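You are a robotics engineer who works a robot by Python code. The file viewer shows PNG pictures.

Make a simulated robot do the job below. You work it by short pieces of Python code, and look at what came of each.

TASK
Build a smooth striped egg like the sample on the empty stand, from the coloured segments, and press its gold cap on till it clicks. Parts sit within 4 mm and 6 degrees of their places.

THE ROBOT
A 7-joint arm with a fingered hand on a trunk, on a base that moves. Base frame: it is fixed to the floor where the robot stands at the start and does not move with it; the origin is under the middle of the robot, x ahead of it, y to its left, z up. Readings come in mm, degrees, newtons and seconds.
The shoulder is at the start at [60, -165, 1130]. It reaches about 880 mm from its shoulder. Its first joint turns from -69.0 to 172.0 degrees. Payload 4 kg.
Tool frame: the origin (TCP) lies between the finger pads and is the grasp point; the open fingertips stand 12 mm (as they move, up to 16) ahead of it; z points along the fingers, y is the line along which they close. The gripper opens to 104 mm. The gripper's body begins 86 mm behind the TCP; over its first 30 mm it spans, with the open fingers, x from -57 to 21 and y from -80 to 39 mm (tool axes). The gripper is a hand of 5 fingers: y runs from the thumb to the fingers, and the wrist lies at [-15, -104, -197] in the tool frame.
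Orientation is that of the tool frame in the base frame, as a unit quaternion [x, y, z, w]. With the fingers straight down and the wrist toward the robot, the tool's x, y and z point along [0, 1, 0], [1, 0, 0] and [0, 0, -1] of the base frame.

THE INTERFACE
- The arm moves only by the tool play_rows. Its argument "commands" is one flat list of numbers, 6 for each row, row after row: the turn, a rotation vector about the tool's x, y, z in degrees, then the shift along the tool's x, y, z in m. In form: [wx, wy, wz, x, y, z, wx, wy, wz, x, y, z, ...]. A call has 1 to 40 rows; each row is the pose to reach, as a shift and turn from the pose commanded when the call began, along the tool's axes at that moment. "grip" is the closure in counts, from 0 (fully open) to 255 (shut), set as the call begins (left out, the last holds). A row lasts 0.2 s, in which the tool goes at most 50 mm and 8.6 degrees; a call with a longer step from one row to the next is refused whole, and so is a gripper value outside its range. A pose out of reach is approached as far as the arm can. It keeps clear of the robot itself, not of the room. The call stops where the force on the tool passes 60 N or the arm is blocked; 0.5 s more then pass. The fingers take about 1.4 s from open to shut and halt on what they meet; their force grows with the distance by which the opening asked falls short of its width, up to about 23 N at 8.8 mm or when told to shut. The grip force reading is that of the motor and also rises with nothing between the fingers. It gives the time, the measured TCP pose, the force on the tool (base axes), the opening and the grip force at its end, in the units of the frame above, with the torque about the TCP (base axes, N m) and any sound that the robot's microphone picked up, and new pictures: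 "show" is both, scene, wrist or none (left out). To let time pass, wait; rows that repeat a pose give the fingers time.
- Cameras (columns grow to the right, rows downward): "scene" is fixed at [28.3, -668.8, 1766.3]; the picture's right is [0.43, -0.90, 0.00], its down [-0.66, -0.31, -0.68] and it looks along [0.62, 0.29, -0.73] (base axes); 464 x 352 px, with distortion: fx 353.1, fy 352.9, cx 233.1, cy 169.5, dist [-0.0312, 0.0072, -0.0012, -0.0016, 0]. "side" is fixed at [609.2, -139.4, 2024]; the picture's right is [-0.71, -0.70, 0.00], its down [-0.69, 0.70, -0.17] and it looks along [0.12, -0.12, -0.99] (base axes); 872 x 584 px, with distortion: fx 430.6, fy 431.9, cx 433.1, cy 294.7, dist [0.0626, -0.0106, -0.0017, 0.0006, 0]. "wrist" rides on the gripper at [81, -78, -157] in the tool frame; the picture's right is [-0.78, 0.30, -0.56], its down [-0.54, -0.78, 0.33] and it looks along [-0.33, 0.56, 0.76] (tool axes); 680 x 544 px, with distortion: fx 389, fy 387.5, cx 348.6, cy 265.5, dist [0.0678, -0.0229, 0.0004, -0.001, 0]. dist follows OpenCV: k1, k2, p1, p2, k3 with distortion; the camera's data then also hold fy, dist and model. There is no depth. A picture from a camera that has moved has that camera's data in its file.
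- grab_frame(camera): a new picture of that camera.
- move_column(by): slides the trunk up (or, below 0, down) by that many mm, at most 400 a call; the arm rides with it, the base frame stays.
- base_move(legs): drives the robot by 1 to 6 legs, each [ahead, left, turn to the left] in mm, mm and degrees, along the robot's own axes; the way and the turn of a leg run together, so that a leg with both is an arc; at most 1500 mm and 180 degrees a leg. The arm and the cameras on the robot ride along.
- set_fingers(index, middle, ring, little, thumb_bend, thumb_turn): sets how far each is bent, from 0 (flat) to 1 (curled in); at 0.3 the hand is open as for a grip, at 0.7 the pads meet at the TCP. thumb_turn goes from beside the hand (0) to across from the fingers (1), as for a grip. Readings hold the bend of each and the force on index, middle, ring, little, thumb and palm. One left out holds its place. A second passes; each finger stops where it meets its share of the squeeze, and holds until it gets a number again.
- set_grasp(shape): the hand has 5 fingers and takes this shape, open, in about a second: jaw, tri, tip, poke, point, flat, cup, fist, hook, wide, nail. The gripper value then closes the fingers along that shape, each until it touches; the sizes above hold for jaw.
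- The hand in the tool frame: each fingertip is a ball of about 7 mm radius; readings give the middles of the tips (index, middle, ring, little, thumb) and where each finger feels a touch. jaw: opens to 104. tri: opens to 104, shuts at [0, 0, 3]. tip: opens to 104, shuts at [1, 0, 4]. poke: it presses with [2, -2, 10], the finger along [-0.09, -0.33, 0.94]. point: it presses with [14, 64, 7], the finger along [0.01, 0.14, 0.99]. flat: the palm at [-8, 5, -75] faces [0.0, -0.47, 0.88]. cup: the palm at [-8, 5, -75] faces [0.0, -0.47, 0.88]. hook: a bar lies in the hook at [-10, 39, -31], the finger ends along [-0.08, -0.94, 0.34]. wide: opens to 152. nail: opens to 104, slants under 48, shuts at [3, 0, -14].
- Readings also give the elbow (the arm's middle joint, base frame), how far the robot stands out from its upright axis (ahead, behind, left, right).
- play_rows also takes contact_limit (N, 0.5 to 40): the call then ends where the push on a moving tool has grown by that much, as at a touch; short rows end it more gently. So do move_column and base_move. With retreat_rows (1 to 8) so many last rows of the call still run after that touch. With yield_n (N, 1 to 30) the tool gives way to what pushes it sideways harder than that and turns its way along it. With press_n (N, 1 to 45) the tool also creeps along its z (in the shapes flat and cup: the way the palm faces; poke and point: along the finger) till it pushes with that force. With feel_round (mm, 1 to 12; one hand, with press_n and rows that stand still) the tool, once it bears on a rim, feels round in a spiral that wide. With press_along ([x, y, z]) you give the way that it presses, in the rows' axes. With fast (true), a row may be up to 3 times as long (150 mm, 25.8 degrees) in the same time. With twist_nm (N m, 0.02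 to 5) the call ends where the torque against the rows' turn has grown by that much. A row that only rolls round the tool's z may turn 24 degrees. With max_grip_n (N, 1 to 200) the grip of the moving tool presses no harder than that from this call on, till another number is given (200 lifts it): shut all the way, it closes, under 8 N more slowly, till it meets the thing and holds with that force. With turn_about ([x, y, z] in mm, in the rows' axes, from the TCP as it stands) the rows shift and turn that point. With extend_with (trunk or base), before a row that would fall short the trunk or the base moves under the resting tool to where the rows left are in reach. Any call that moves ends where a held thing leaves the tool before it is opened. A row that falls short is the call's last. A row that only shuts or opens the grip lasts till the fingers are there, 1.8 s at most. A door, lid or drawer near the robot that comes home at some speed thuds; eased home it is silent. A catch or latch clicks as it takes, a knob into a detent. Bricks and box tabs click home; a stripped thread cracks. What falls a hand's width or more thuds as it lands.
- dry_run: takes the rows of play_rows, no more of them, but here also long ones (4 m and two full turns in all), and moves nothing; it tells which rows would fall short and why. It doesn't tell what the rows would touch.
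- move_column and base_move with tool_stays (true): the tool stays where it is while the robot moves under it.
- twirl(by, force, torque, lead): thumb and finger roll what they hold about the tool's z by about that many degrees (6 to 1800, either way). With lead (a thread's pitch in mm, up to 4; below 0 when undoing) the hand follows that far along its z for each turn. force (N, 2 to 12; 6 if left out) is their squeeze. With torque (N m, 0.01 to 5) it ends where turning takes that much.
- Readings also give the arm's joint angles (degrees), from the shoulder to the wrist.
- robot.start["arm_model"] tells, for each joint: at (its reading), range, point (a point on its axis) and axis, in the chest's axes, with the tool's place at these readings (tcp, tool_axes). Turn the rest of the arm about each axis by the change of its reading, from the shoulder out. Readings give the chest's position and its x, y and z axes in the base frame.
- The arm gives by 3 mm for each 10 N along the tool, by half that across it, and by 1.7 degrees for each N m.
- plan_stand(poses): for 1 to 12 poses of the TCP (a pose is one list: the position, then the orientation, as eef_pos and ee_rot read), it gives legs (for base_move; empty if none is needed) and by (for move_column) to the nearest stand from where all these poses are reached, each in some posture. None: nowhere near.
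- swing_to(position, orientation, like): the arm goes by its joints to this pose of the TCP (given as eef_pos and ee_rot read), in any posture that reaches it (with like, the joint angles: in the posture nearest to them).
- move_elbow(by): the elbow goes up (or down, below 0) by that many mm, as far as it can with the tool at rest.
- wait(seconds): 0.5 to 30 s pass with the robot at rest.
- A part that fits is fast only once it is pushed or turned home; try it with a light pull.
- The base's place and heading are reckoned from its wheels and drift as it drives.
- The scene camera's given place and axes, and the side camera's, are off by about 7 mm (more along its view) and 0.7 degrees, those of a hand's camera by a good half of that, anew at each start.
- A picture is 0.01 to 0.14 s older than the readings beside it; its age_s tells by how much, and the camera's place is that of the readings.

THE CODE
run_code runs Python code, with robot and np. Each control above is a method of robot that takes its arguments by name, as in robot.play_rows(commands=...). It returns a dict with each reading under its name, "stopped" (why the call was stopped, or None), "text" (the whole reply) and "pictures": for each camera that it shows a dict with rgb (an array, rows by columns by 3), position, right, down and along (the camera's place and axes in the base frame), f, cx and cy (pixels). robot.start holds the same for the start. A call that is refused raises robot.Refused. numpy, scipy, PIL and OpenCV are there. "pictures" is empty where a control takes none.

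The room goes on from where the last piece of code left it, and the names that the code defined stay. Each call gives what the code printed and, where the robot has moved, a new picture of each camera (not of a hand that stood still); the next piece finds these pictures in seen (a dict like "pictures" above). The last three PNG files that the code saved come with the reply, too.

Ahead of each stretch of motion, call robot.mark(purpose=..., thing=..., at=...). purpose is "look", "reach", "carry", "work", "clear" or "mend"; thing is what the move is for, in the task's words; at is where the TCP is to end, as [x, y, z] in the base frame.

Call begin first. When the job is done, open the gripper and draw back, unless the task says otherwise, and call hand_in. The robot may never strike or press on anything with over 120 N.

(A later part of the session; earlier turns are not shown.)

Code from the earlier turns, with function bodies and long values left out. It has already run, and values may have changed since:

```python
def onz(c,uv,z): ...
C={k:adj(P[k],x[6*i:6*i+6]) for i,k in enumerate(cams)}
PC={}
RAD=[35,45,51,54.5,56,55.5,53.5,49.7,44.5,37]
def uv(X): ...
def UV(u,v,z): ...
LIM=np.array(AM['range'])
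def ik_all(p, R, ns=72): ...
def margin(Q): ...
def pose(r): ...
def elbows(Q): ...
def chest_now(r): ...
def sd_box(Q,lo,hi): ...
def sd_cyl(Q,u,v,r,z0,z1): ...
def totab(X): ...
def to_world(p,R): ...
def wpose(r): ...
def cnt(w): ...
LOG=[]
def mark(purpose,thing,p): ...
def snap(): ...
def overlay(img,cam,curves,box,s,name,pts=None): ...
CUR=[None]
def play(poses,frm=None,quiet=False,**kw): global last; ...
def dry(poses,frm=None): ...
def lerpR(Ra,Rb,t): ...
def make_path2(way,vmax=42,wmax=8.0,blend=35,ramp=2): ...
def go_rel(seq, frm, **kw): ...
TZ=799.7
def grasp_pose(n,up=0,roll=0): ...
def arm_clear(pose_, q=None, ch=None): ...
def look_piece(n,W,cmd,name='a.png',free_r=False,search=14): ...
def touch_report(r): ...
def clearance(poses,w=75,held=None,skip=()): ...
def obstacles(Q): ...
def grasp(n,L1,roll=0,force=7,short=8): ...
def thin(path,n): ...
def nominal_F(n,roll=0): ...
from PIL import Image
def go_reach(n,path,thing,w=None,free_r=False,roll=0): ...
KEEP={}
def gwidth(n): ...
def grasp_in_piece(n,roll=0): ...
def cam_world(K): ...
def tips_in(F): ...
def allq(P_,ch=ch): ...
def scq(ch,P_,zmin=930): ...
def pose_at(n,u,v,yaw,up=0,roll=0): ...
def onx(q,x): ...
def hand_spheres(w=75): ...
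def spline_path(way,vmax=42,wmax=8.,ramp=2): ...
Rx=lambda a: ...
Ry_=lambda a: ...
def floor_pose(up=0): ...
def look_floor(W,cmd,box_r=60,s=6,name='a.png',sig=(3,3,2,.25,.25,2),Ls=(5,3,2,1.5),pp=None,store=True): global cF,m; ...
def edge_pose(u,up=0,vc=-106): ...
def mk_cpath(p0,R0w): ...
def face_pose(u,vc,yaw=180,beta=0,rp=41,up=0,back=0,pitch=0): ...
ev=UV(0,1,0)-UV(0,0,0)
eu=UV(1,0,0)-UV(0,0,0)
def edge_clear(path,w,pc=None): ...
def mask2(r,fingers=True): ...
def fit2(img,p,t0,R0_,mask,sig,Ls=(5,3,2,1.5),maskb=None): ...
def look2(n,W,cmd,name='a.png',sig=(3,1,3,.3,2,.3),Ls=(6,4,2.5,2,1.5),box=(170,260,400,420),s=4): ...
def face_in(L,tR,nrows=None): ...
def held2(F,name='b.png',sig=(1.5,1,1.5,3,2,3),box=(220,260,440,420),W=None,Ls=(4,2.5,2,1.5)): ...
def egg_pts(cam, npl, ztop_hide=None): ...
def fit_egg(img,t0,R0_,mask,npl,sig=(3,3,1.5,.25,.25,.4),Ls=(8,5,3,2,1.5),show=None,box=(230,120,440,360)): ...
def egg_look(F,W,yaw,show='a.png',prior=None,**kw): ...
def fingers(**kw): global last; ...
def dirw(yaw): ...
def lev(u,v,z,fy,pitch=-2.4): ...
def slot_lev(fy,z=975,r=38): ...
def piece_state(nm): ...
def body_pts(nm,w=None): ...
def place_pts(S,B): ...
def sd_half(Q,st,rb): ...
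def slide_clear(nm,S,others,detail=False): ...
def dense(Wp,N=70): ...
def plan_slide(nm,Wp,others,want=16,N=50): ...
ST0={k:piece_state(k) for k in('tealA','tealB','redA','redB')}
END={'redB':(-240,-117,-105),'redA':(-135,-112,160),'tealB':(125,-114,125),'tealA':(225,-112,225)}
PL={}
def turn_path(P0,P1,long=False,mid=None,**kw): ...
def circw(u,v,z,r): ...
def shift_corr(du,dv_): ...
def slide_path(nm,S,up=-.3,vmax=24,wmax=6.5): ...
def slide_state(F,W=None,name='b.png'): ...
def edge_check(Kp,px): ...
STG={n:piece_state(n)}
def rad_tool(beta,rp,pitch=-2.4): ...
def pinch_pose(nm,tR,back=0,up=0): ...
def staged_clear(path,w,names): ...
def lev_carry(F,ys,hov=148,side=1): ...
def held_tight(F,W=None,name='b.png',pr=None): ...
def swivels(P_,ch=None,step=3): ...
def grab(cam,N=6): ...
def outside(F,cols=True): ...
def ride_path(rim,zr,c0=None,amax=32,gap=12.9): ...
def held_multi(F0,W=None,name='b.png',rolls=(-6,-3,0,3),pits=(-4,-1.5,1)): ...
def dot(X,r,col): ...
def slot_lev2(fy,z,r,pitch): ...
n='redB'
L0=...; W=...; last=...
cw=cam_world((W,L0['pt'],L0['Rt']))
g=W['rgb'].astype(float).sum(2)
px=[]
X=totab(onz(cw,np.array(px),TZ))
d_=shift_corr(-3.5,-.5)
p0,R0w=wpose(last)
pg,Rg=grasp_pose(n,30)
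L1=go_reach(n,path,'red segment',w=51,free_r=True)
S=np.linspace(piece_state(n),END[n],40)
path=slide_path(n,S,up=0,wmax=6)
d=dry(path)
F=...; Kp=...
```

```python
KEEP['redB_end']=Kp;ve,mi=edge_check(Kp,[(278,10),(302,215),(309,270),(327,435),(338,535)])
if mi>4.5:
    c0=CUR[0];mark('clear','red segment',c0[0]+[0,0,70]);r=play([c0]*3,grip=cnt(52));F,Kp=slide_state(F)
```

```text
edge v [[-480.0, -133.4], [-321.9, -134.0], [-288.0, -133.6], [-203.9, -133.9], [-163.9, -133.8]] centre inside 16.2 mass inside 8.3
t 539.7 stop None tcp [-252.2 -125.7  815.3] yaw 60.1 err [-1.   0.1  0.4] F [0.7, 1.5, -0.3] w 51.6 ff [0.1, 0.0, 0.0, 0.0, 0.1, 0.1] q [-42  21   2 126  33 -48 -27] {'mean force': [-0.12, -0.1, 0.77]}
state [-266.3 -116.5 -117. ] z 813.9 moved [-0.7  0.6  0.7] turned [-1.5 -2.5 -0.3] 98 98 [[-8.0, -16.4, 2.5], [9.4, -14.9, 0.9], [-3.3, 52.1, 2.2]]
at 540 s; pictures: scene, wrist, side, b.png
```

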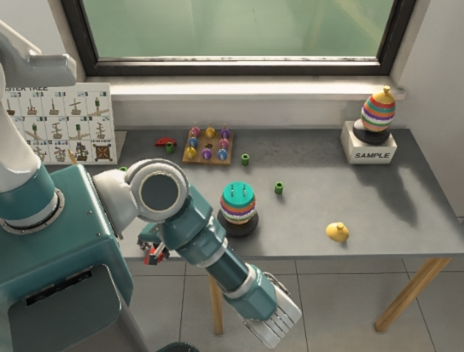

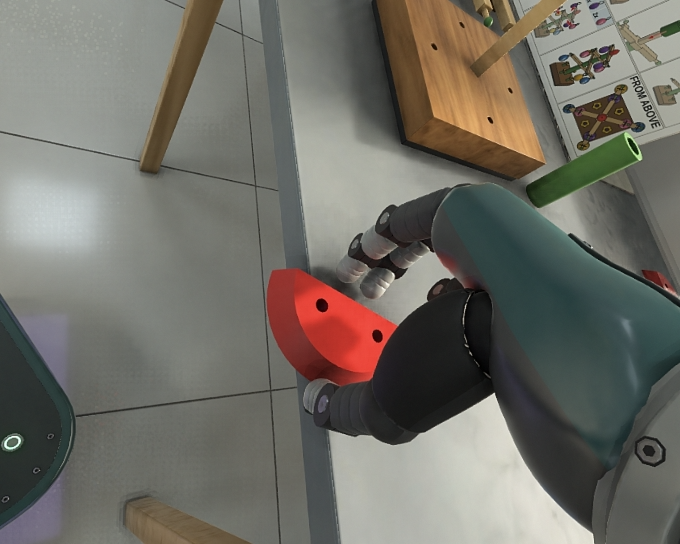

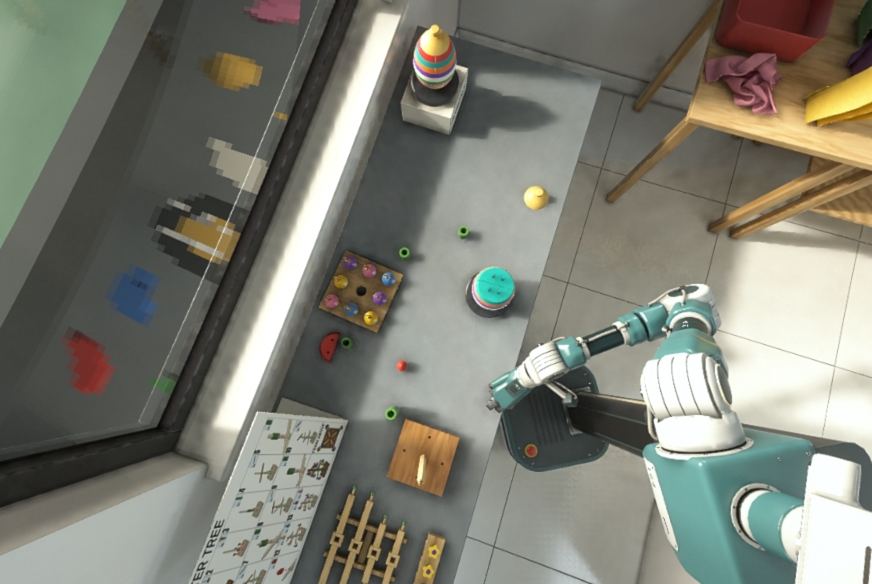

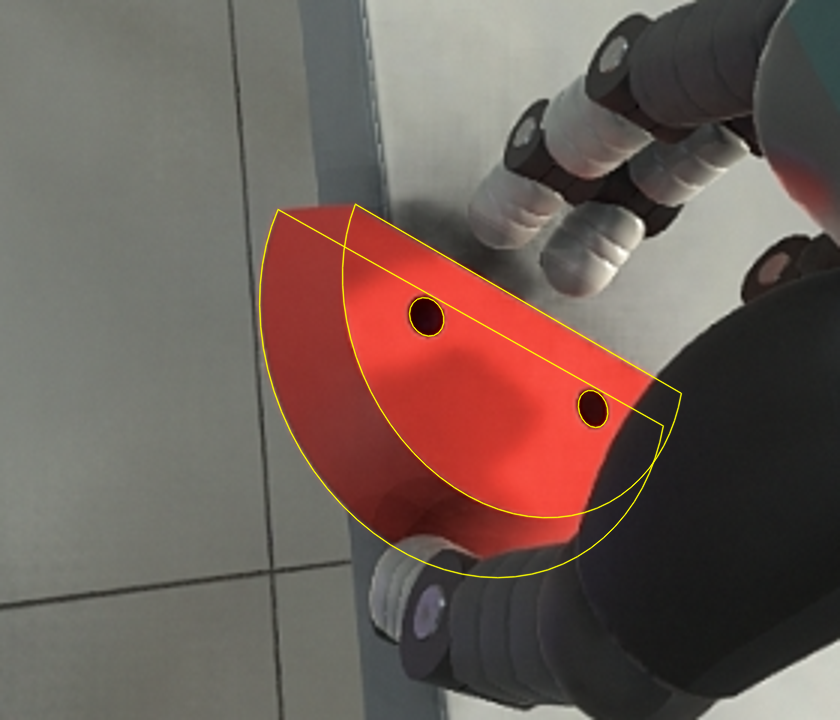

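```python
STG['redB']=piece_state(n);VE=ve;n='redA';p=PC[n];c0=CUR[0];pg,Rg=grasp_pose(n,92)
way=[c0,(c0[0]+[0,0,85],c0[1]),(UV(-255,120,930),lerpR(c0[1],Rg,.6)),(pg,Rg)];path=make_path2(way,blend=[40,100]);d=dry(path)
ch0=to_world(*chest_now(last));print(len(path),d[:300],clearance(path[1:]+[grasp_pose(n,40),grasp_pose(n,0)],52,skip=('table',)),[scq(ch0,P_,900) for P_ in path[::3]])
if 'every row' in d:
    mark('reach','red segment',grasp_pose(n,0)[0]);r=play(path)
    if not r['stopped']:
        r=robot.move_column(by=-52);last=r;LOG.append(r);CUR[0]=None;print(r['stopped'],totab(wpose(r)[0]).round(1),r['chest position'],r['joint angles'],totab(to_world(np.array(r['elbow']),np.eye(3))[0]).round())
        W=snap();L1=look_piece(n,W,None,'a.png',search=20);KEEP['redA_hov']=(W,L1['pt'],L1['Rt'])
```

```text
16 every row is in reach {'wall': (17, 'row', 14, 'sph', 6), 'tubes': (3, 'row', 16, 'sph', 7), 'tray': (22, 'row', 16, 'sph', 13)} [15, 6, 18, 38, 63, 33]
t 544.0 stop None tcp [-279.4  381.2  907.5] yaw 0.5 err [-0.1  0.3  0.6] F [1.1, -0.3, -0.1] w 51.7 ff [0.1, 0.1, 0.0, 0.1, 0.1, 0.1] q [ 44  18   4  48  -1 -58  17] {}
None [-279.4  381.2  856.4] [131.6, -348.6, 1267.9] [44.2, 17.4, 4.6, 48.4, -1.1, -57.7, 16.9] [-188.  -42. 1051.]
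redA holes 2 shift [-1.7 -1.9  0.1] dyaw 0.74 shape [-0.03  0.01 -0.01] n 118 114 med 0.1 sd [0.18 0.16 0.45]
at 545 s; pictures: scene, wrist, side, a.png
```

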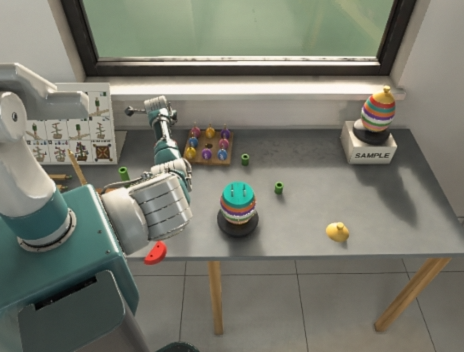

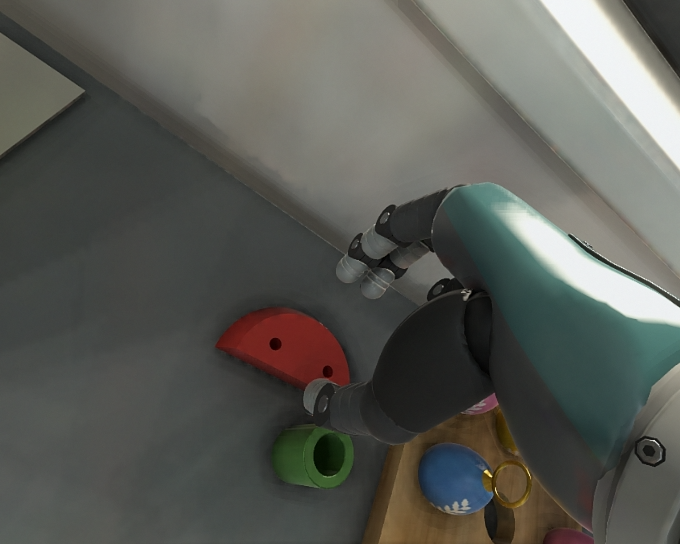

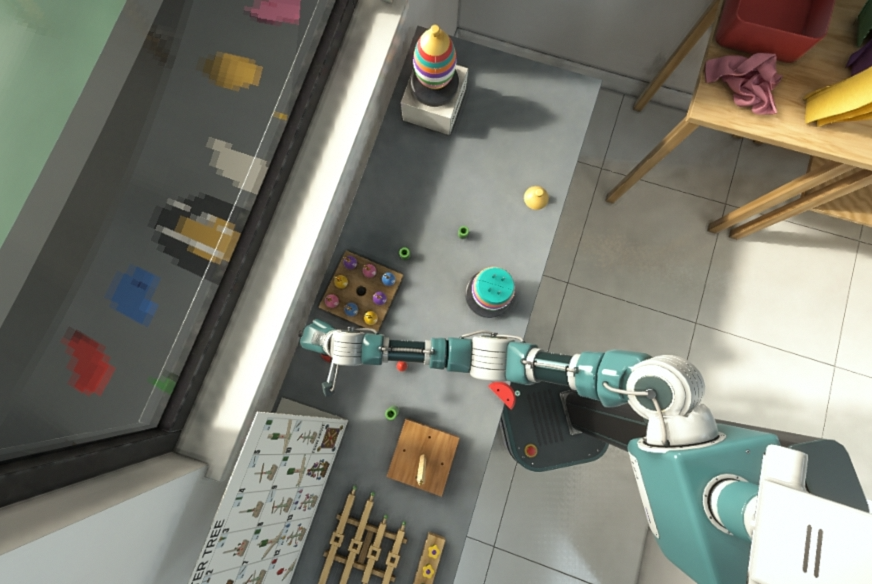

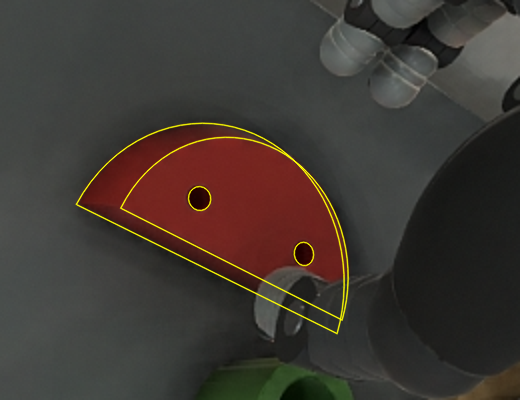

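```python
cw=cam_world(KEEP['redA_hov']);print(piece_state(n).round(1))
print('tube top',totab(onz(cw,np.array([[331,458.],[308,458],[354,458],[331,428],[331,488]]),834)).round(1).tolist())
print('wall',totab(onz(cw,np.array([[100,85.],[250,188],[330,245]]),800))[:,:2].round(1).tolist(),'poster',totab(onz(cw,np.array([[86,93.],[0,160]]),801))[:,:2].round(1).tolist())
print('tray',totab(onz(cw,np.array([[390,448.],[364,543]]),800))[:,:2].round(1).tolist())
tb=totab(onz(cw,np.array([[331,458.]]),834))[0]
overlay(W['rgb'],cw,[circw(*tb[:2],834,14),circw(*tb[:2],800,14)],(250,380,420,544),5,'a.png')
ims=[]
for k,box in(('tealB_mid',(415,0,485,70)),('tealA_low',(530,10,600,80)),('tealA_hov',(515,25,585,95))):
    overlay(KEEP[k][0]['rgb'],cam_world(KEEP[k]),[circw(-268,171,800,12),circw(-268,171,835,3)],box,5,'t.png');ims.append(np.array(Image.open('t.png')))
Is=grab('side',4).astype(np.uint8);overlay(Is,C['side'],[circw(-268,171,800,12),circw(-268,171,835,3),circw(-387,154,800,14),np.array([UV(a,b,814) for a,b in[(-203,446),(-203,258),(-10,258)]])],(355,310,425,380),5,'t.png');ims.append(np.array(Image.open('t.png')))
Image.fromarray(np.vstack([np.hstack(ims[:2]),np.hstack(ims[2:])])).save('b.png')
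```

```text
[-278.   360.3    1.2]
tube top [[-253.0, 328.4, 834.0], [-264.8, 324.2, 834.0], [-240.2, 332.9, 834.0], [-257.9, 340.6, 834.0], [-248.3, 317.0, 834.0]]
wall [[-447.8, 460.9], [-351.9, 461.9], [-284.9, 461.0]] poster [[-448.5, 450.1], [-448.2, 391.1]]
tray [[-193.4, 354.6], [-197.1, 303.6]]
at 545 s; pictures: a.png, t.png, b.png
```

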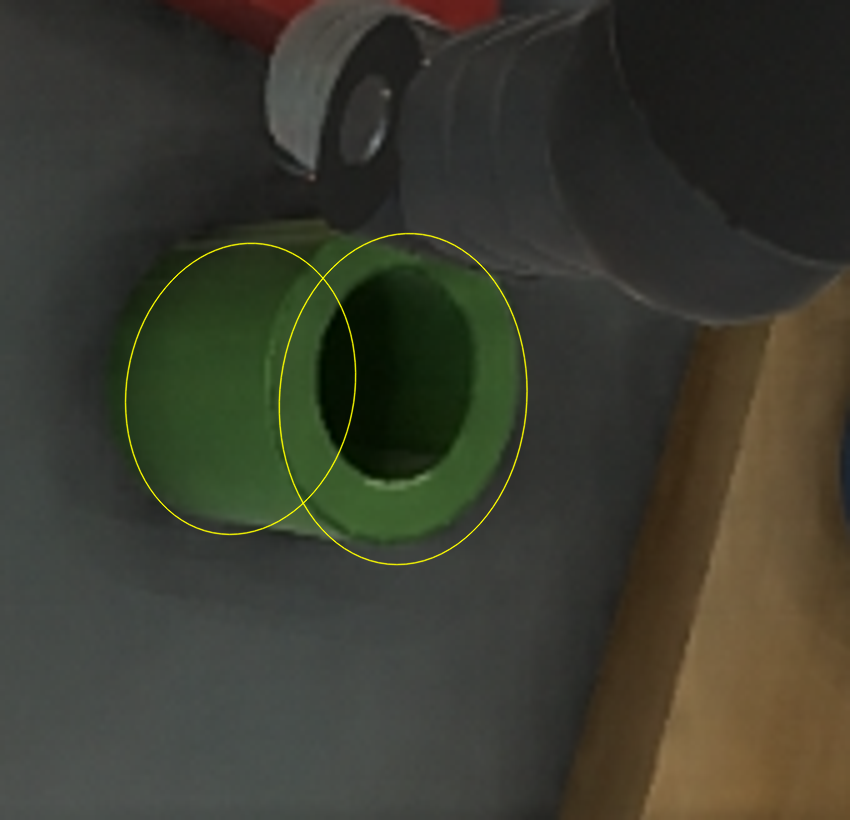

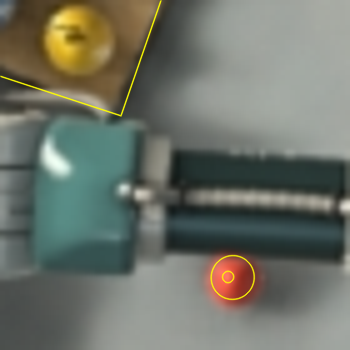

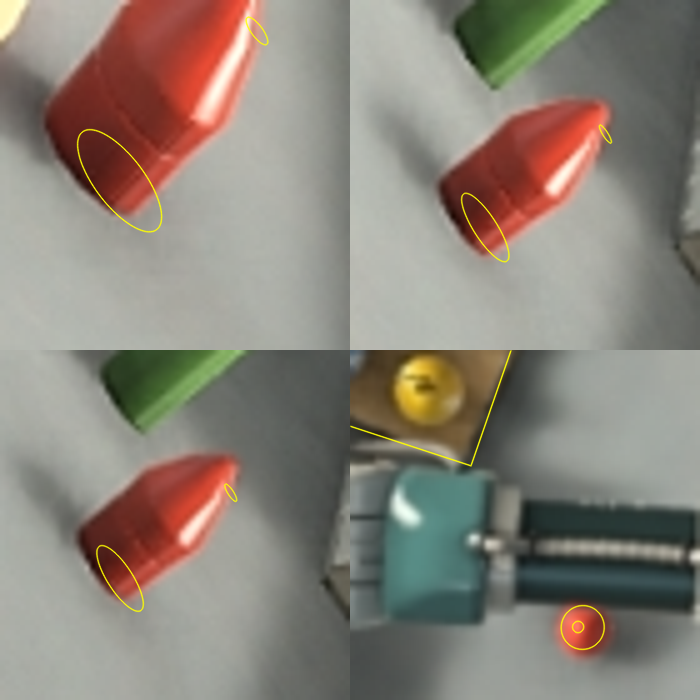

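```python
def sd_rbox(Q,c,ang,lo,hi):
    a=np.radians(ang);d=Q[...,:2]-c;return sd_box(np.stack([d[...,0]*np.cos(a)+d[...,1]*np.sin(a),-d[...,0]*np.sin(a)+d[...,1]*np.cos(a),Q[...,2]],-1),lo,hi)
ob_prev=obstacles;CONE=[-268,168.5];TRAY=[np.array([-200.5,259.]),-4.]
def obstacles(Q):
    o=ob_prev(Q)
    o['tubes']=np.min([sd_cyl(Q,*a) for a in[(146,123,14,790,835),(35,263,14,790,835),(-254.3,329.2,14,790,835),(-387,152,14,790,890)]],0)
    o['cone']=np.minimum(sd_cyl(Q,*CONE,13.5,790,824),sd_cyl(Q,*CONE,8,790,842))
    o['tray']=np.minimum(sd_rbox(Q,*TRAY,(0,0,790),(182,182,815)),sd_rbox(Q,*TRAY,(12,12,790),(170,170,880)))
    o['wall']=np.minimum(sd_box(Q,(-2000,461,0),(2000,900,985)),np.minimum(sd_box(Q,(-2000,445,940),(2000,900,985)),sd_box(Q,(-2000,600,0),(2000,900,3000))))
    return o
hs_prev=hand_spheres
def hand_spheres(w=75):
    H=hs_prev(w);h=w/2+7;return np.vstack([H,[(4,-h-6.5,-16,8.5),(-4,-h-6.5,-16,8.5)]])
st=piece_state(n)
for du,dv_,w in((-4.5,1.5,46),(-1,6,38)):
    P_=pose_at(n,st[0]+du,st[1]+dv_,st[2]);print(clearance([(P_[0]+[0,0,z],P_[1]) for z in(30,20,10,0)],w,skip=('table',)))
END[n]=(-135,VE+19.7,150)
A=np.array([(st[0]-1,st[1]+6,st[2]),(-316,368,9),(-330,332,33),(-316,281,70),(-261,240,100),(-195,195,130),(-174,102,143),(-165,2,150),END[n]])
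PL[n]=plan_slide(n,A,{'redB':STG['redB']},want=14,N=70)
```

```text
{'tubes': (5, 'row', 3, 'sph', 24)}
{'wall': (23, 'row', 0, 'sph', 14), 'tubes': (8, 'row', 3, 'sph', 24)}
redA [[-279, 366, 1], [-317, 358, 28], [-310, 314, 58], [-280, 268, 85], [-227, 240, 105], [-185, 208, 125], [-174, 117, 135], [-165, 4, 141], [-135, -114, 150]] {'wall': (24.1, 3, 6), 'rods': (13.5, 108, 20), 'egg': (17.3, 107, 20), 'tubes': (8.7, 0, 24), 'tray': (13.3, 62, 24), 'cone': (13.1, 68, 5)}
at 545 s; pictures: none, as the robot has not moved
```

```python
Lo=dict(L1,t=L1['t']+L1['R']@[4.5,1.5,0]);t,R=grasp_in_piece(n);tg=Lo['t']+Lo['R']@t;Rg=Lo['R']@R;up=-Lo['R'][:,2];H=-tg@up;lat=tg+up*H
hs=[h for h in np.arange(H-4,6,-4.5)]+[4,2,.8,0]
r=go_rel([(lat*min(1,(i+1)/3)-up*(H-h),lerpR(np.eye(3),Rg,min(1,(i+1)/3))) for i,h in enumerate(hs)],(L1['pt'],L1['Rt']),contact_limit=2,grip=cnt(46.5))
W=snap();L2=look_piece(n,W,CUR[0],'a.png',search=5);print(tips_in(L2).round(1))
```

```text
t 547.6 stop None tcp [-283.4  380.7  813.7] yaw 1.1 err [ 0.3  0.6 -1.3] F [0.2, -0.4, -0.2] w 47.6 ff [0.1, 0.1, 0.0, 0.0, 0.0, 0.0] q [ 45  16   4  40  -2 -50  18] {}
redA holes 1 shift [ 0.2 -0.1 -0.4] dyaw 0.01 shape [-0.05  0.01 -0.01] n 80 75 med 0.13 sd [0.24 0.25 0.53]
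[[ 12.4  49.8   1.9]
 [ -4.7  51.    2.2]
 [  5.3 -12.3   2.1]]
at 548 s; pictures: scene, wrist, side, a.png
```

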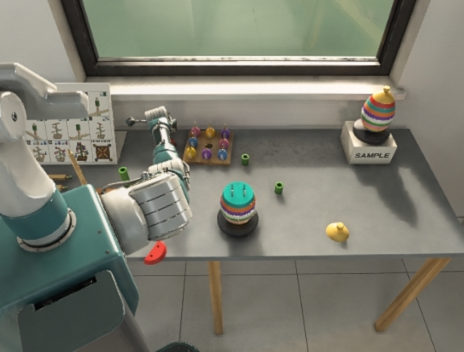

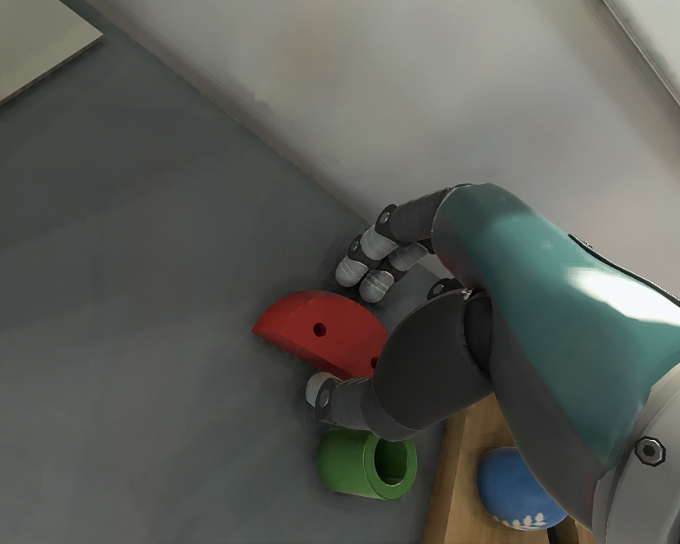

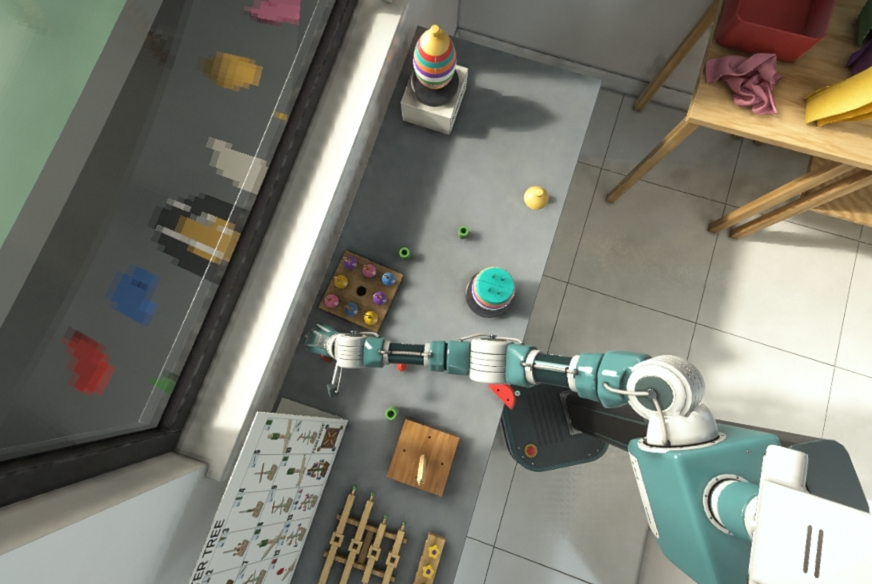

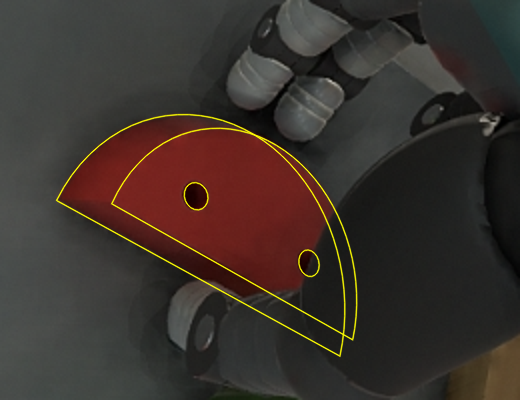

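```python
c0=CUR[0];sh=[(1.5,2.5),(3.5,4),(4.6,4.5)]+[(4.6,4.5)]*4
r=play([(c0[0]+eu*a+ev*b,c0[1]) for a,b in sh],grip=cnt(gwidth(n)-8),max_grip_n=3.5);touch_report(r)
F,Kp=slide_state(nominal_F(n))
A=PL[n].copy();A[0]=piece_state(n);S=dense(A,160);print(slide_clear(n,S,{'redB':STG['redB']},True))
p1=slide_path(n,S[:62],up=0,wmax=6);p2=slide_path(n,S[61:],up=0,wmax=6);print(S[61].round(),len(p1),len(p2),dry(thin(p1+p2,38))[:300])
print([arm_clear(P_)[:3] for P_ in (p2[len(p2)//2],p2[-4],p2[-1])])
```

```text
t 549.2 stop None tcp [-278.9  385.   814.3] yaw 1.1 err [ 0.   0.6 -0.7] F [-0.2, -0.1, 0.3] w 34.3 ff [0.6, 2.0, 0.0, 0.0, 2.9, 0.0] q [ 46  17   4  38  -2 -48  17] {'mean force': [0.14, 0.04, 0.48], 'touch': [[7.7, 19.8, 6.6], [-7.3, 19.8, 8.1], None, None, [1.0, -19.6, 1.9]]}
 touch 0 [7.7, 19.8, 6.6] dist 4.3 down 33.0; touch 1 [-7.3, 19.8, 8.1] dist 6.1 down 46.0; touch 4 [1.0, -19.6, 1.9] dist 6.3 down -10.0;
state [-275.8  365.5    0.5] z 813.3 moved [-2.4 -1.1 -0.2] turned [0.7 0.5 0.6] 57 57 [[11.6, 42.8, 2.5], [-6.2, 43.4, 1.9], [3.4, -6.2, 2.4]]
{'wall': (24.7, 5, 6), 'rods': (13.5, 144, 20), 'egg': (17.3, 142, 20), 'tubes': (6.0, 0, 24), 'tray': (13.2, 83, 24), 'cone': (13.0, 91, 5)}
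[-277.  266.   86.] 17 23 every row is in reach
[[(998, 7, 'rods'), (1060, 19, 'rods'), (1114, 49, 'rods')], [(984, 21, 'egg'), (1057, 18, 'rods'), (1115, 36, 'egg')], [(990, 30, 'egg'), (1048, 30, 'egg'), (1114, 30, 'rods')]]
at 549 s; pictures: scene, wrist, side, b.png
```

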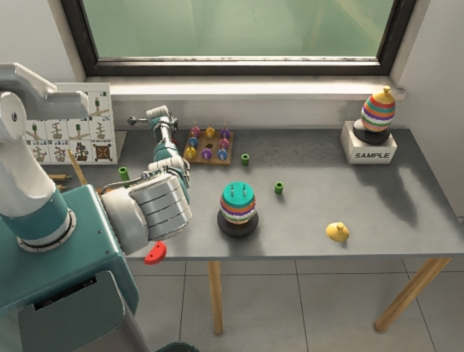

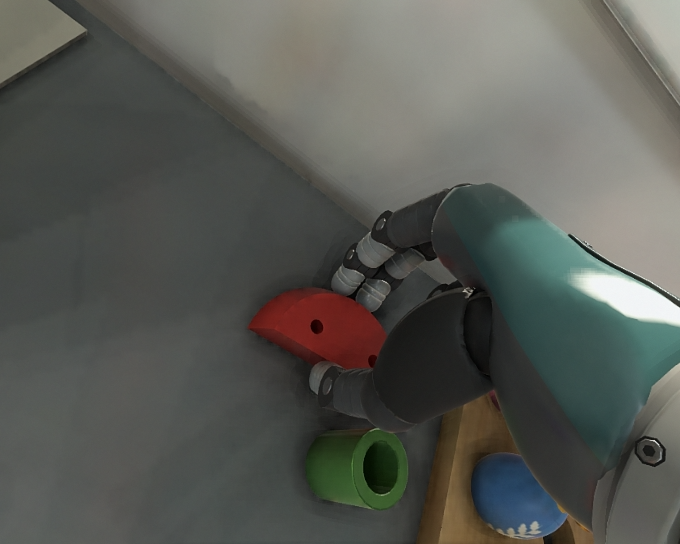

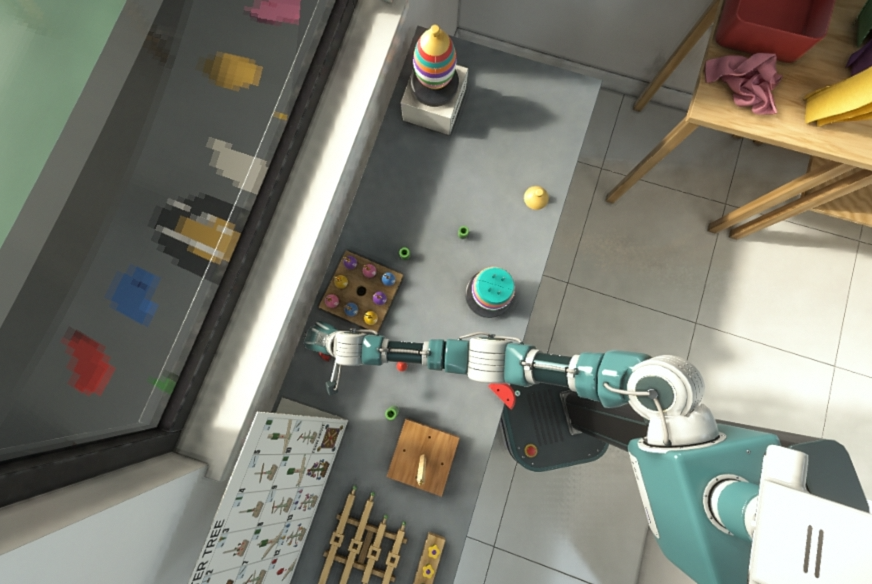

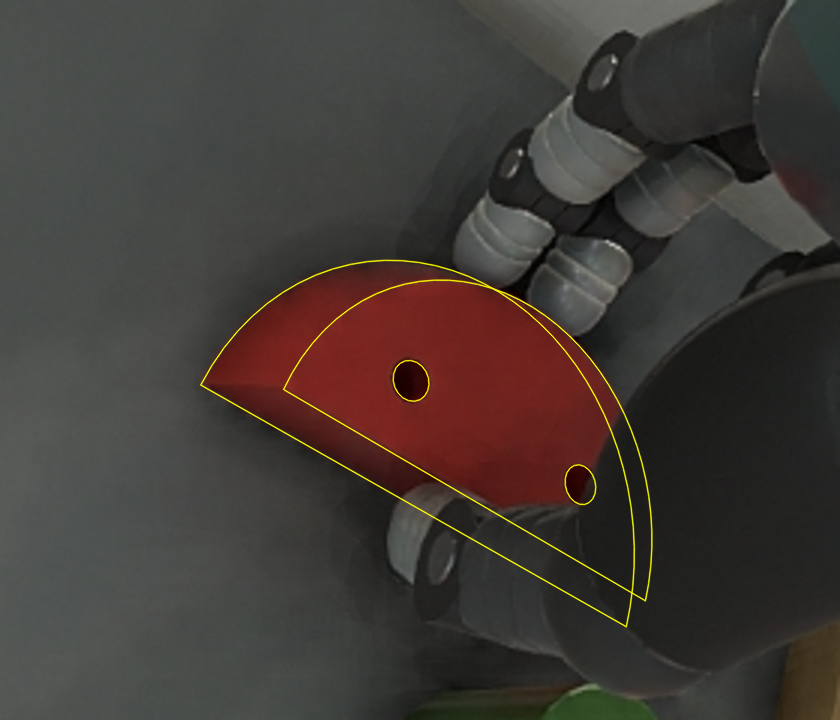

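```python
def hand_state():
    P_=CUR[0] or wpose(last);Fn=nominal_F(n);m_=P_[1]@Fn['R'][:,1];return np.r_[uv(P_[0]+P_[1]@Fn['t']),np.degrees(np.arctan2(-(m_@eu),m_@ev))]
A[0]=hand_state();S=dense(A,160);print(A[0].round(1),slide_clear(n,S[:62],{},True));p1=slide_path(n,S[:62],up=0,wmax=6)
mark('carry','red segment',pose_at(n,-158,-114,150)[0]);r=play(p1);print('elbow',totab(to_world(np.array(r['elbow']),np.eye(3))[0]).round());F,Kp=slide_state(F)
```

```text
[-278.   366.2    1.2] {'wall': (24.1, 4, 6), 'tubes': (7.9, 0, 24)}
t 553.1 stop None tcp [-296.3  267.5  814.2] yaw 86.2 err [-0.1  1.4 -0.7] F [-0.3, 1.6, 1.2] w 33.9 ff [1.0, 3.1, 0.0, 0.0, 2.9, 0.0] q [ 40  24   5  44  52 -80 -81] {'touch': [[6.5, 18.9, 6.9], [-5.7, 20.7, 9.3], None, None, [-0.3, -19.0, 2.8]]}
elbow [-142.  -45. 1044.]
state [-275.9  267.8   84.5] z 813.5 moved [ 0.2  0.2 -0.1] turned [-0.1 -0.4  1.1] 55 55 [[12.2, 42.4, 2.6], [-5.6, 43.3, 2.0], [3.0, -6.5, 2.5]]
at 553 s; pictures: scene, wrist, side, b.png
```

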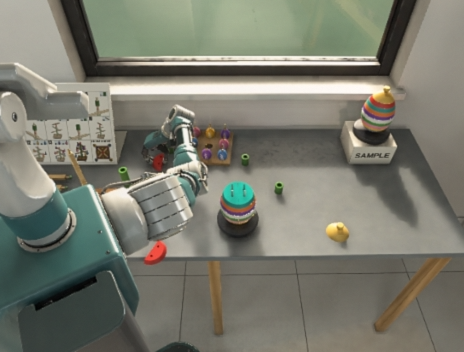

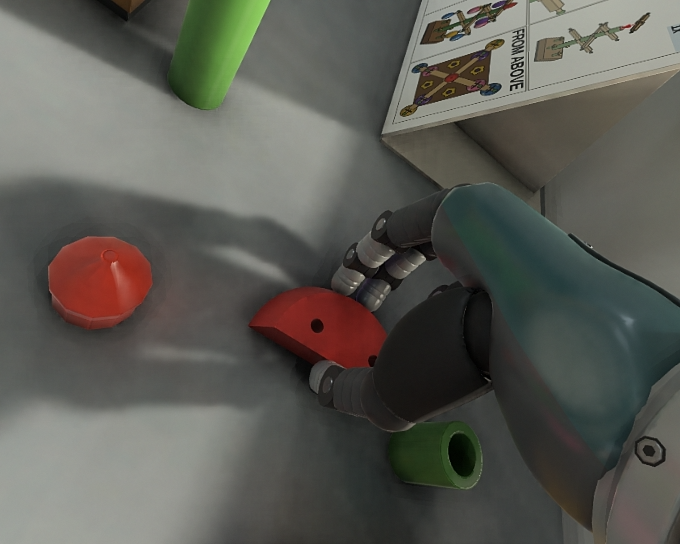

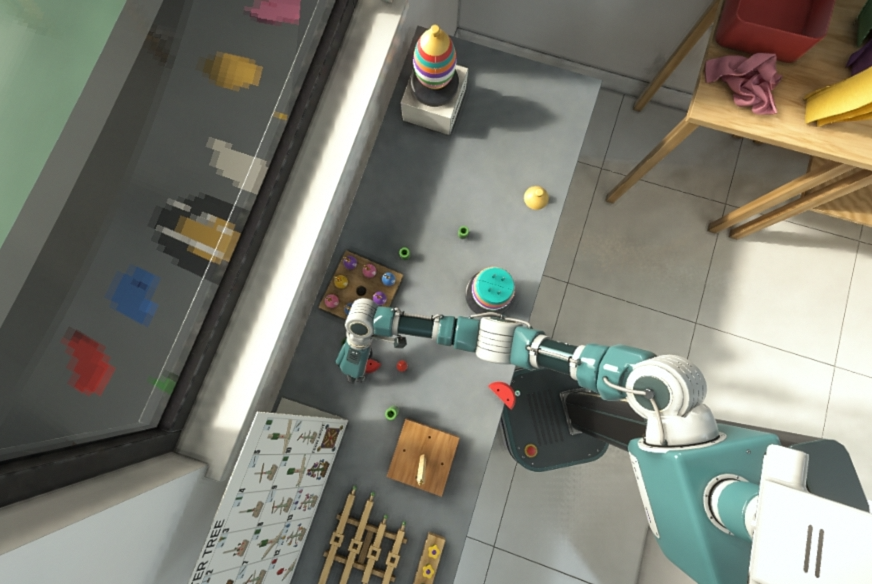

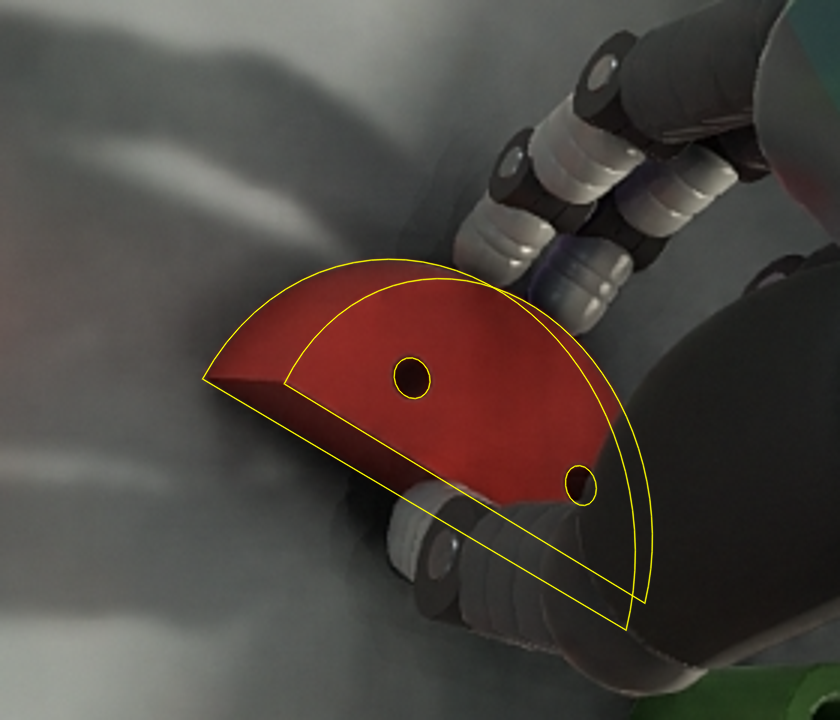

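```python
cw=cam_world(Kp);print('cone',totab(onz(cw,np.array([[100,277.],[48,277],[153,270]]),822))[:,:2].round(1).tolist(),totab(onz(cw,np.array([[110,256.]]),842))[:,:2].round(1),'tube',totab(onz(cw,np.array([[462,455.]]),834))[:,:2].round(1))
CONE[:]=totab(onz(cw,np.array([[100,277.]]),822))[0,:2]
END[n]=(-158,VE+19.7,150)
A=np.array([hand_state(),(-227,240,105),(-188,205,122),(-185,117,122),(-185,20,125),(-172,-55,138),END[n]]);A2=plan_slide(n,A,{'redB':STG['redB']},want=14,N=60);S=dense(A2,120)
for s in S[::17]: print(s.round(),arm_clear(pose_at(n,*s)))
swivels(CUR[0],step=3)
```

```text
cone [[-266.0, 165.1], [-259.4, 153.4], [-276.2, 177.7]] [[-266.5  165.9]] tube [[-255.7  331.6]]
redA [[-277, 266, 86], [-226, 239, 106], [-187, 213, 124], [-172, 145, 135], [-166, 63, 141], [-162, -25, 146], [-158, -114, 150]] {'rods': (14.6, 99, 20), 'egg': (17.1, 96, 20), 'tubes': (13.7, 2, 37), 'tray': (13.6, 37, 37), 'cone': (13.6, 33, 5), 'redB': (18.8, 119, 35)}
[-277.  266.   86.] [(1044, 78, 'tray'), (1052, 78, 'tray'), (1072, 75, 'rods'), (1102, 78, 'tray'), (1137, 78, 'tray'), (1172, 78, 'tray'), (1201, 78, 'tray')]
[-233.  243.  103.] [(1045, 78, 'tray'), (1053, 69, 'egg'), (1072, 78, 'tray'), (1103, 78, 'rods'), (1136, 78, 'tray'), (1172, 78, 'tray'), (1199, 78, 'tray')]
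[-196.  223.  120.] [(1051, 78, 'tray'), (1058, 78, 'tray'), (1077, 62, 'rods'), (1104, 78, 'tray'), (1137, 78, 'tray'), (1168, 78, 'tray'), (1196, 78, 'tray')]
[-176.  178.  132.] [(1020, 41, 'egg'), (1058, 33, 'rods'), (1103, 80, 'tray'), (1135, 80, 'tray'), (1175, 80, 'tray'), (1203, 80, 'tray'), (1232, 80, 'tray')]
[-169.  111.  138.] [(999, 6, 'rods'), (1061, 19, 'rods'), (1115, 50, 'rods'), (1157, 76, 'rods'), (1197, 97, 'rods'), (1233, 100, 'tray')]
[-164.   38.  143.] [(993, 0, 'rods'), (1059, 12, 'rods'), (1109, 85, 'egg'), (1156, 49, 'rods'), (1190, 85, 'egg'), (1232, 78, 'rods'), (1260, 85, 'egg')]
[-161.  -38.  146.] [(981, 16, 'egg'), (1052, 13, 'rods'), (1106, 52, 'egg'), (1155, 35, 'rods'), (1192, 52, 'egg'), (1237, 52, 'egg'), (1279, 52, 'egg')]
[-158. -114.  150.] [(983, 43, 'egg'), (1038, 40, 'egg'), (1103, 41, 'rods'), (1155, 42, 'rods'), (1188, 45, 'rods'), (1220, 49, 'egg'), (1249, 49, 'egg')]
([-135, -39, 1050], [41, 26, 0, 42, 57, -79, -81], 36, 'los', 65, 'cam', 65)
([-112, -32, 1061], [42, 31, -15, 42, 70, -74, -79], 40, 'los', 71, 'cam', 71)
([-94, -24, 1078], [44, 36, -30, 42, 84, -68, -77], 40, 'los', 77, 'cam', 77)
([-81, -14, 1098], [48, 40, -46, 42, 98, -63, -77], 40, 'los', 83, 'cam', 83)
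([-74, -4, 1121], [54, 43, -64, 42, 112, -57, -79], 40, 'los', 88, 'cam', 88)
([-74, 7, 1145], [61, 45, -83, 42, 128, -53, -82], 35, 'los', 92, 'cam', 92)
([-81, 17, 1168], [68, 44, -102, 42, 146, -49, -88], 18, 'los', 95, 'cam', 95)
([-94, 26, 1189], [75, 42, -121, 42, 164, -47, -94], 0, 'los', 96, 'cam', 96)
at 553 s; pictures: none, as the robot has not moved
```

```python
A3=np.array([hand_state(),(-226,239,106),(-187,213,124),(-181,158,128),(-205,90,122),(-232,20,115),(-205,-45,125),END[n]]);S=dense(A3,140)
print(slide_clear(n,S,{'redB':STG['redB']},True))
for s in S[40::12]: print(s.round(),arm_clear(pose_at(n,*s))[:4])
p2=slide_path(n,S,up=.5,wmax=6);print(len(p2),dry(p2)[:200])
```

```text
{'tubes': (13.7, 2, 37), 'tray': (13.8, 37, 37), 'cone': (13.0, 33, 5), 'redB': (-6.6, 126, 1)}
[-187.  212.  124.] [(1044, 68, 'egg'), (1051, 78, 'tray'), (1072, 53, 'rods'), (1102, 78, 'tray')]
[-179.  182.  128.] [(1018, 45, 'egg'), (1051, 30, 'rods'), (1095, 53, 'rods'), (1134, 80, 'tray')]
[-184.  143.  127.] [(993, 20, 'egg'), (1036, 10, 'rods'), (1092, 42, 'rods'), (1130, 67, 'rods')]
[-199.  102.  123.] [(968, 20, 'egg'), (1015, -1, 'rods'), (1094, 34, 'rods'), (1138, 59, 'rods')]
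[-220.   59.  118.] [(949, 33, 'egg'), (997, 7, 'rods'), (1082, 25, 'rods'), (1133, 97, 'pole')]
[-232.   18.  115.] [(934, 54, 'egg'), (965, 24, 'egg'), (1027, 16, 'rods'), (1108, 35, 'rods')]
[-220.  -22.  119.] [(934, 49, 'egg'), (974, 28, 'egg'), (1042, 23, 'rods'), (1127, 37, 'rods')]
[-194.  -61.  130.] [(948, 40, 'egg'), (989, 31, 'egg'), (1047, 29, 'rods'), (1115, 32, 'rods')]
[-165. -103.  146.] [(981, 40, 'egg'), (1036, 37, 'egg'), (1102, 38, 'rods'), (1154, 40, 'rods')]
25 every row is in reach
at 553 s; pictures: scene, wrist, side
```

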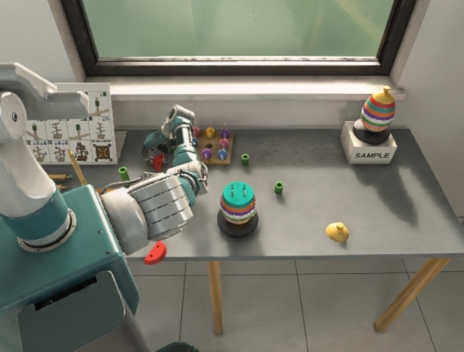

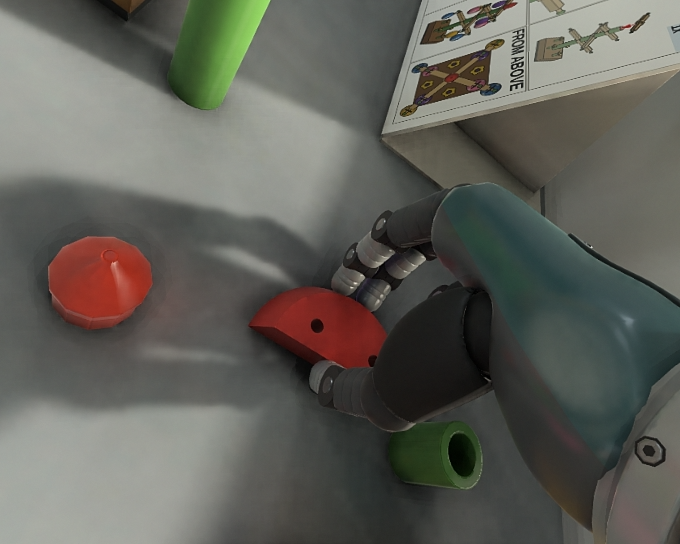

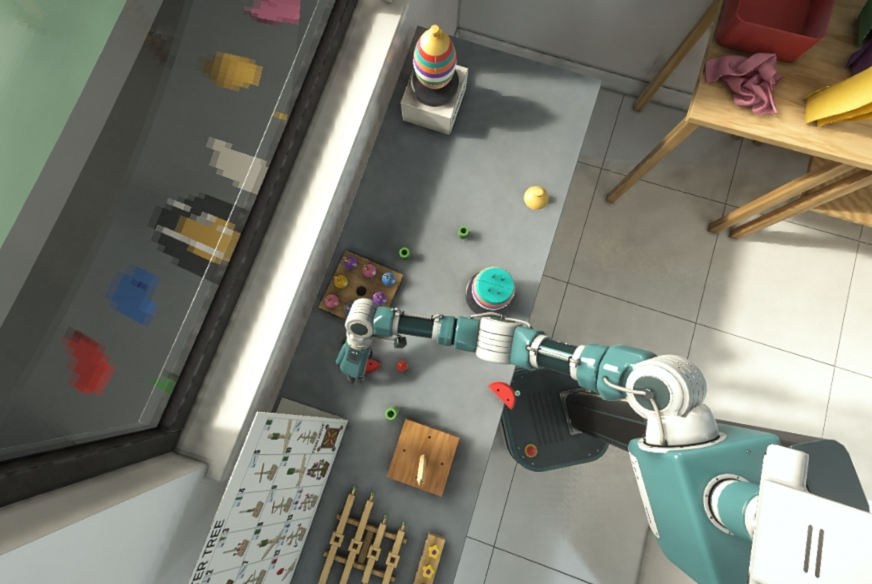

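```python
for i in range(1,len(LOG)):
    a,b=LOG[i-1],LOG[i]
    if 'elbow' in a and 'elbow' in b and np.linalg.norm(np.array(a['eef_pos'])-b['eef_pos'])<6 and abs(a['elbow'][2]-b['elbow'][2])>25 and abs(a['chest position'][2]-b['chest position'][2])<10:
        print('---');
        for r_ in LOG[i-1:i+5]: print(r_['time'],r_['elbow'][2],np.round(r_['joint angles']).astype(int),np.round(r_['eef_pos']))
print([(r_['time'],round(r_['joint angles'][2])) for r_ in LOG[-22:]])
```

```text
---
220.0 1072.1 [ 62 -10 -90  74  26 -78  77] [ 586. -175.  848.]
220.9 1141.0 [  76  -12 -107   74   41  -70   90] [ 585. -175.  846.]
223.4 1064.4 [ 60 -10 -93  70  25 -73  79] [ 589. -175.  814.]
225.9 1062.8 [ 60 -10 -93  70  25 -73  79] [ 588. -175.  813.]
233.1 1275.0 [  99    2 -104   99  113 -108 -154] [ 644. -417.  995.]
236.5 1250.8 [  95   -2 -108   96  110 -108 -154] [ 644. -414.  957.]
[(501.7, -58), (502.7, -58), (505.1, -66), (507.9, -61), (510.5, -58), (512.8, -58), (515.5, -55), (517.8, -56), (519.0, -56), (521.7, -57), (525.2, -22), (528.5, -22), (529.9, -28), (531.8, -30), (533.3, -30), (537.9, 2), (539.7, 2), (544.0, 4), (545.1, 5), (547.6, 4), (549.2, 4), (553.1, 5)]
at 553 s; pictures: none, as the robot has not moved
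```

```python
rows_=[];seen_=set();dat=[]
for r_ in LOG:
    if 'joint angles' not in r_ or 'chest position' not in r_: continue
    q=np.array(r_['joint angles']);key=tuple((q/4).round())
    if key in seen_ or margin(q[None])[0]<6: continue
    seen_.add(key);chn=chest_now(r_);P_=pose(r_);Q=ik_all(chn[1].T@(P_[0]-chn[0]),chn[1].T@P_[1],720)
    if not len(Q): continue
    dd=np.abs((Q-q+180)%360-180).max(1);i=dd.argmin();o=np.argsort(np.abs((Q-Q[i]+180)%360-180).max(1))[1:3]
    if dd[i]>6: continue
    dat.append((r_['time'],Q[i],Q[o[0]],Q[o[1]]))
MID=LIM.mean(1);HALF=(LIM[:,1]-LIM[:,0])/2
def feats(Q):
    Q=np.atleast_2d(Q);x=(Q-MID)/HALF;E=elbows(Q)/300;return np.c_[x,x**2,x**4,E[:,1:]]
D_=np.array([(feats(a)[0]-feats(b)[0])/np.linalg.norm(elbows(a[None])-elbows(b[None]))*300 for t,q,a,b in dat]);print(D_.shape)
from scipy.optimize import lsq_linear
j=np.r_[7:21];sc0=np.zeros(D_.shape[1]);sc0[[7,8,9,11,12,13]]=1;w=np.ones(len(D_))
for it in range(8):
    Aa=np.vstack([D_*w[:,None],sc0*30,np.eye(D_.shape[1])*.02]);bb=np.r_[np.zeros(len(D_)),30,np.zeros(D_.shape[1])];lo=np.full(D_.shape[1],-np.inf);lo[j]=0
    th_=lsq_linear(Aa,bb,(lo,np.inf)).x;e=D_@th_;w=1/np.sqrt(1+(e/(2*np.median(np.abs(e))))**2)
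print(th_.round(2),np.median(np.abs(e)).round(4))
def pred_q(P_,ch=None,q0=None):
    ch=ch or to_world(*chest_now(last));Q=ik_all(ch[1].T@(P_[0]-ch[0]),ch[1].T@P_[1],144);Q=Q[(Q[:,5]<0)&(margin(Q)>0)]
    if q0 is not None: Q=Q[np.abs(Q-q0).max(1)<45]
    if not len(Q): return None,None
    q=Q[(feats(Q)@th_).argmin()];return q,ch[0]+ch[1]@elbows(q[None])[0]
for r_ in LOG[-40::3]:
    q,e_=pred_q(pose(r_),chest_now(r_),np.array(r_['joint angles']))
    if q is not None: print(r_['time'],np.round(r_['elbow']),e_.round(),round(np.linalg.norm(e_-r_['elbow'])))
```

```text
(127, 23)
[ 0.03 -0.55  0.02  0.    0.07  0.09  0.    0.11  0.73  0.    0.    0.02  0.13  0.02  0.    0.    0.    0.    0.    0.    0.   -0.86 -0.02] 0.0157
450.8 [ 547. -748. 1256.] [ 505. -797. 1111.] 159
459.6 [ 646. -722. 1113.] [ 654. -720. 1125.] 14
466.6 [ 673. -785. 1115.] [ 640. -775. 1082.] 48
476.1 [ 699. -915. 1165.] [ 664. -878. 1100.] 83
485.1 [ 693. -852. 1135.] [ 726. -785. 1227.] 119
494.1 [ 601. -869. 1039.] [ 464. -965. 1005.] 171
501.7 [ 503. -660. 1054.] [ 582. -613. 1145.] 128
507.9 [ 522. -988. 1032.] [  391. -1029.  1030.] 138
515.5 [ 663. -903. 1100.] [ 515. -908. 1003.] 177
521.7 [ 641. -930. 1086.] [ 712. -862. 1175.] 132
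529.9 [ 515. -478. 1074.] [ 595. -455. 1169.] 126
537.9 [ 292. -620. 1068.] [ 271. -614. 1061.] 23
545.1 [ 514. -245. 1051.] [ 558. -281. 1075.] 61
553.1 [ 533. -288. 1044.] [ 567. -315. 1072.] 52
at 553 s; pictures: none, as the robot has not moved
```

```python
S=dense(A2,120);i0=int(np.argmin(np.abs(S[:,1]-150)));print(S[i0].round(),arm_clear(pose_at(n,*S[i0]))[:3])
ch0=to_world(*chest_now(last));chh=(ch0[0]+[0,0,100],ch0[1]);print([scq(chh,pose_at(n,*s),900) for s in S[i0::12]],[arm_clear(pose_at(n,*s),ch=chh)[0] for s in S[i0::12]])
p2=slide_path(n,S[:i0+1],up=.6,wmax=6);d=dry(p2);print(len(p2),d[:100])
if 'every row' in d:
    r=play(p2);print('elbow',totab(to_world(np.array(r['elbow']),np.eye(3))[0]).round());F,Kp=slide_state(F)
```

```text
[-173.  151.  135.] [(1008, 21, 'egg'), (1054, 22, 'rods'), (1100, 85, 'tray')]
[27, 42, 47, 53, 51, 43] [(1108, 85, 'tray'), (1070, 72, 'egg'), (1052, 50, 'egg'), (1042, 42, 'egg'), (1043, 43, 'egg'), (1046, 48, 'egg')]
12 every row is in reach
t 555.9 stop None tcp [-186.9  138.4  814.9] yaw 134.6 err [-0.4  0.6 -0.6] F [0.1, 0.7, 2.3] w 33.0 ff [0.9, 3.3, 0.0, 0.1, 3.9, 0.0] q [  24   38   -4   64   70 -107 -112] {'touch': [[6.9, 17.8, 5.8], [-7.1, 19.7, 8.5], None, None, [0.1, -19.5, 3.2]]}
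elbow [ -38.  -89. 1026.]
state [-173.6  153.   131.6] z 815.2 moved [ 0.1 -0.4 -0. ] turned [1.3 0.3 1.3] 67 66 [[13.2, 42.6, -0.0], [-4.8, 44.0, 2.1], [2.8, -6.0, 2.6]]
at 556 s; pictures: scene, wrist, side, b.png
```

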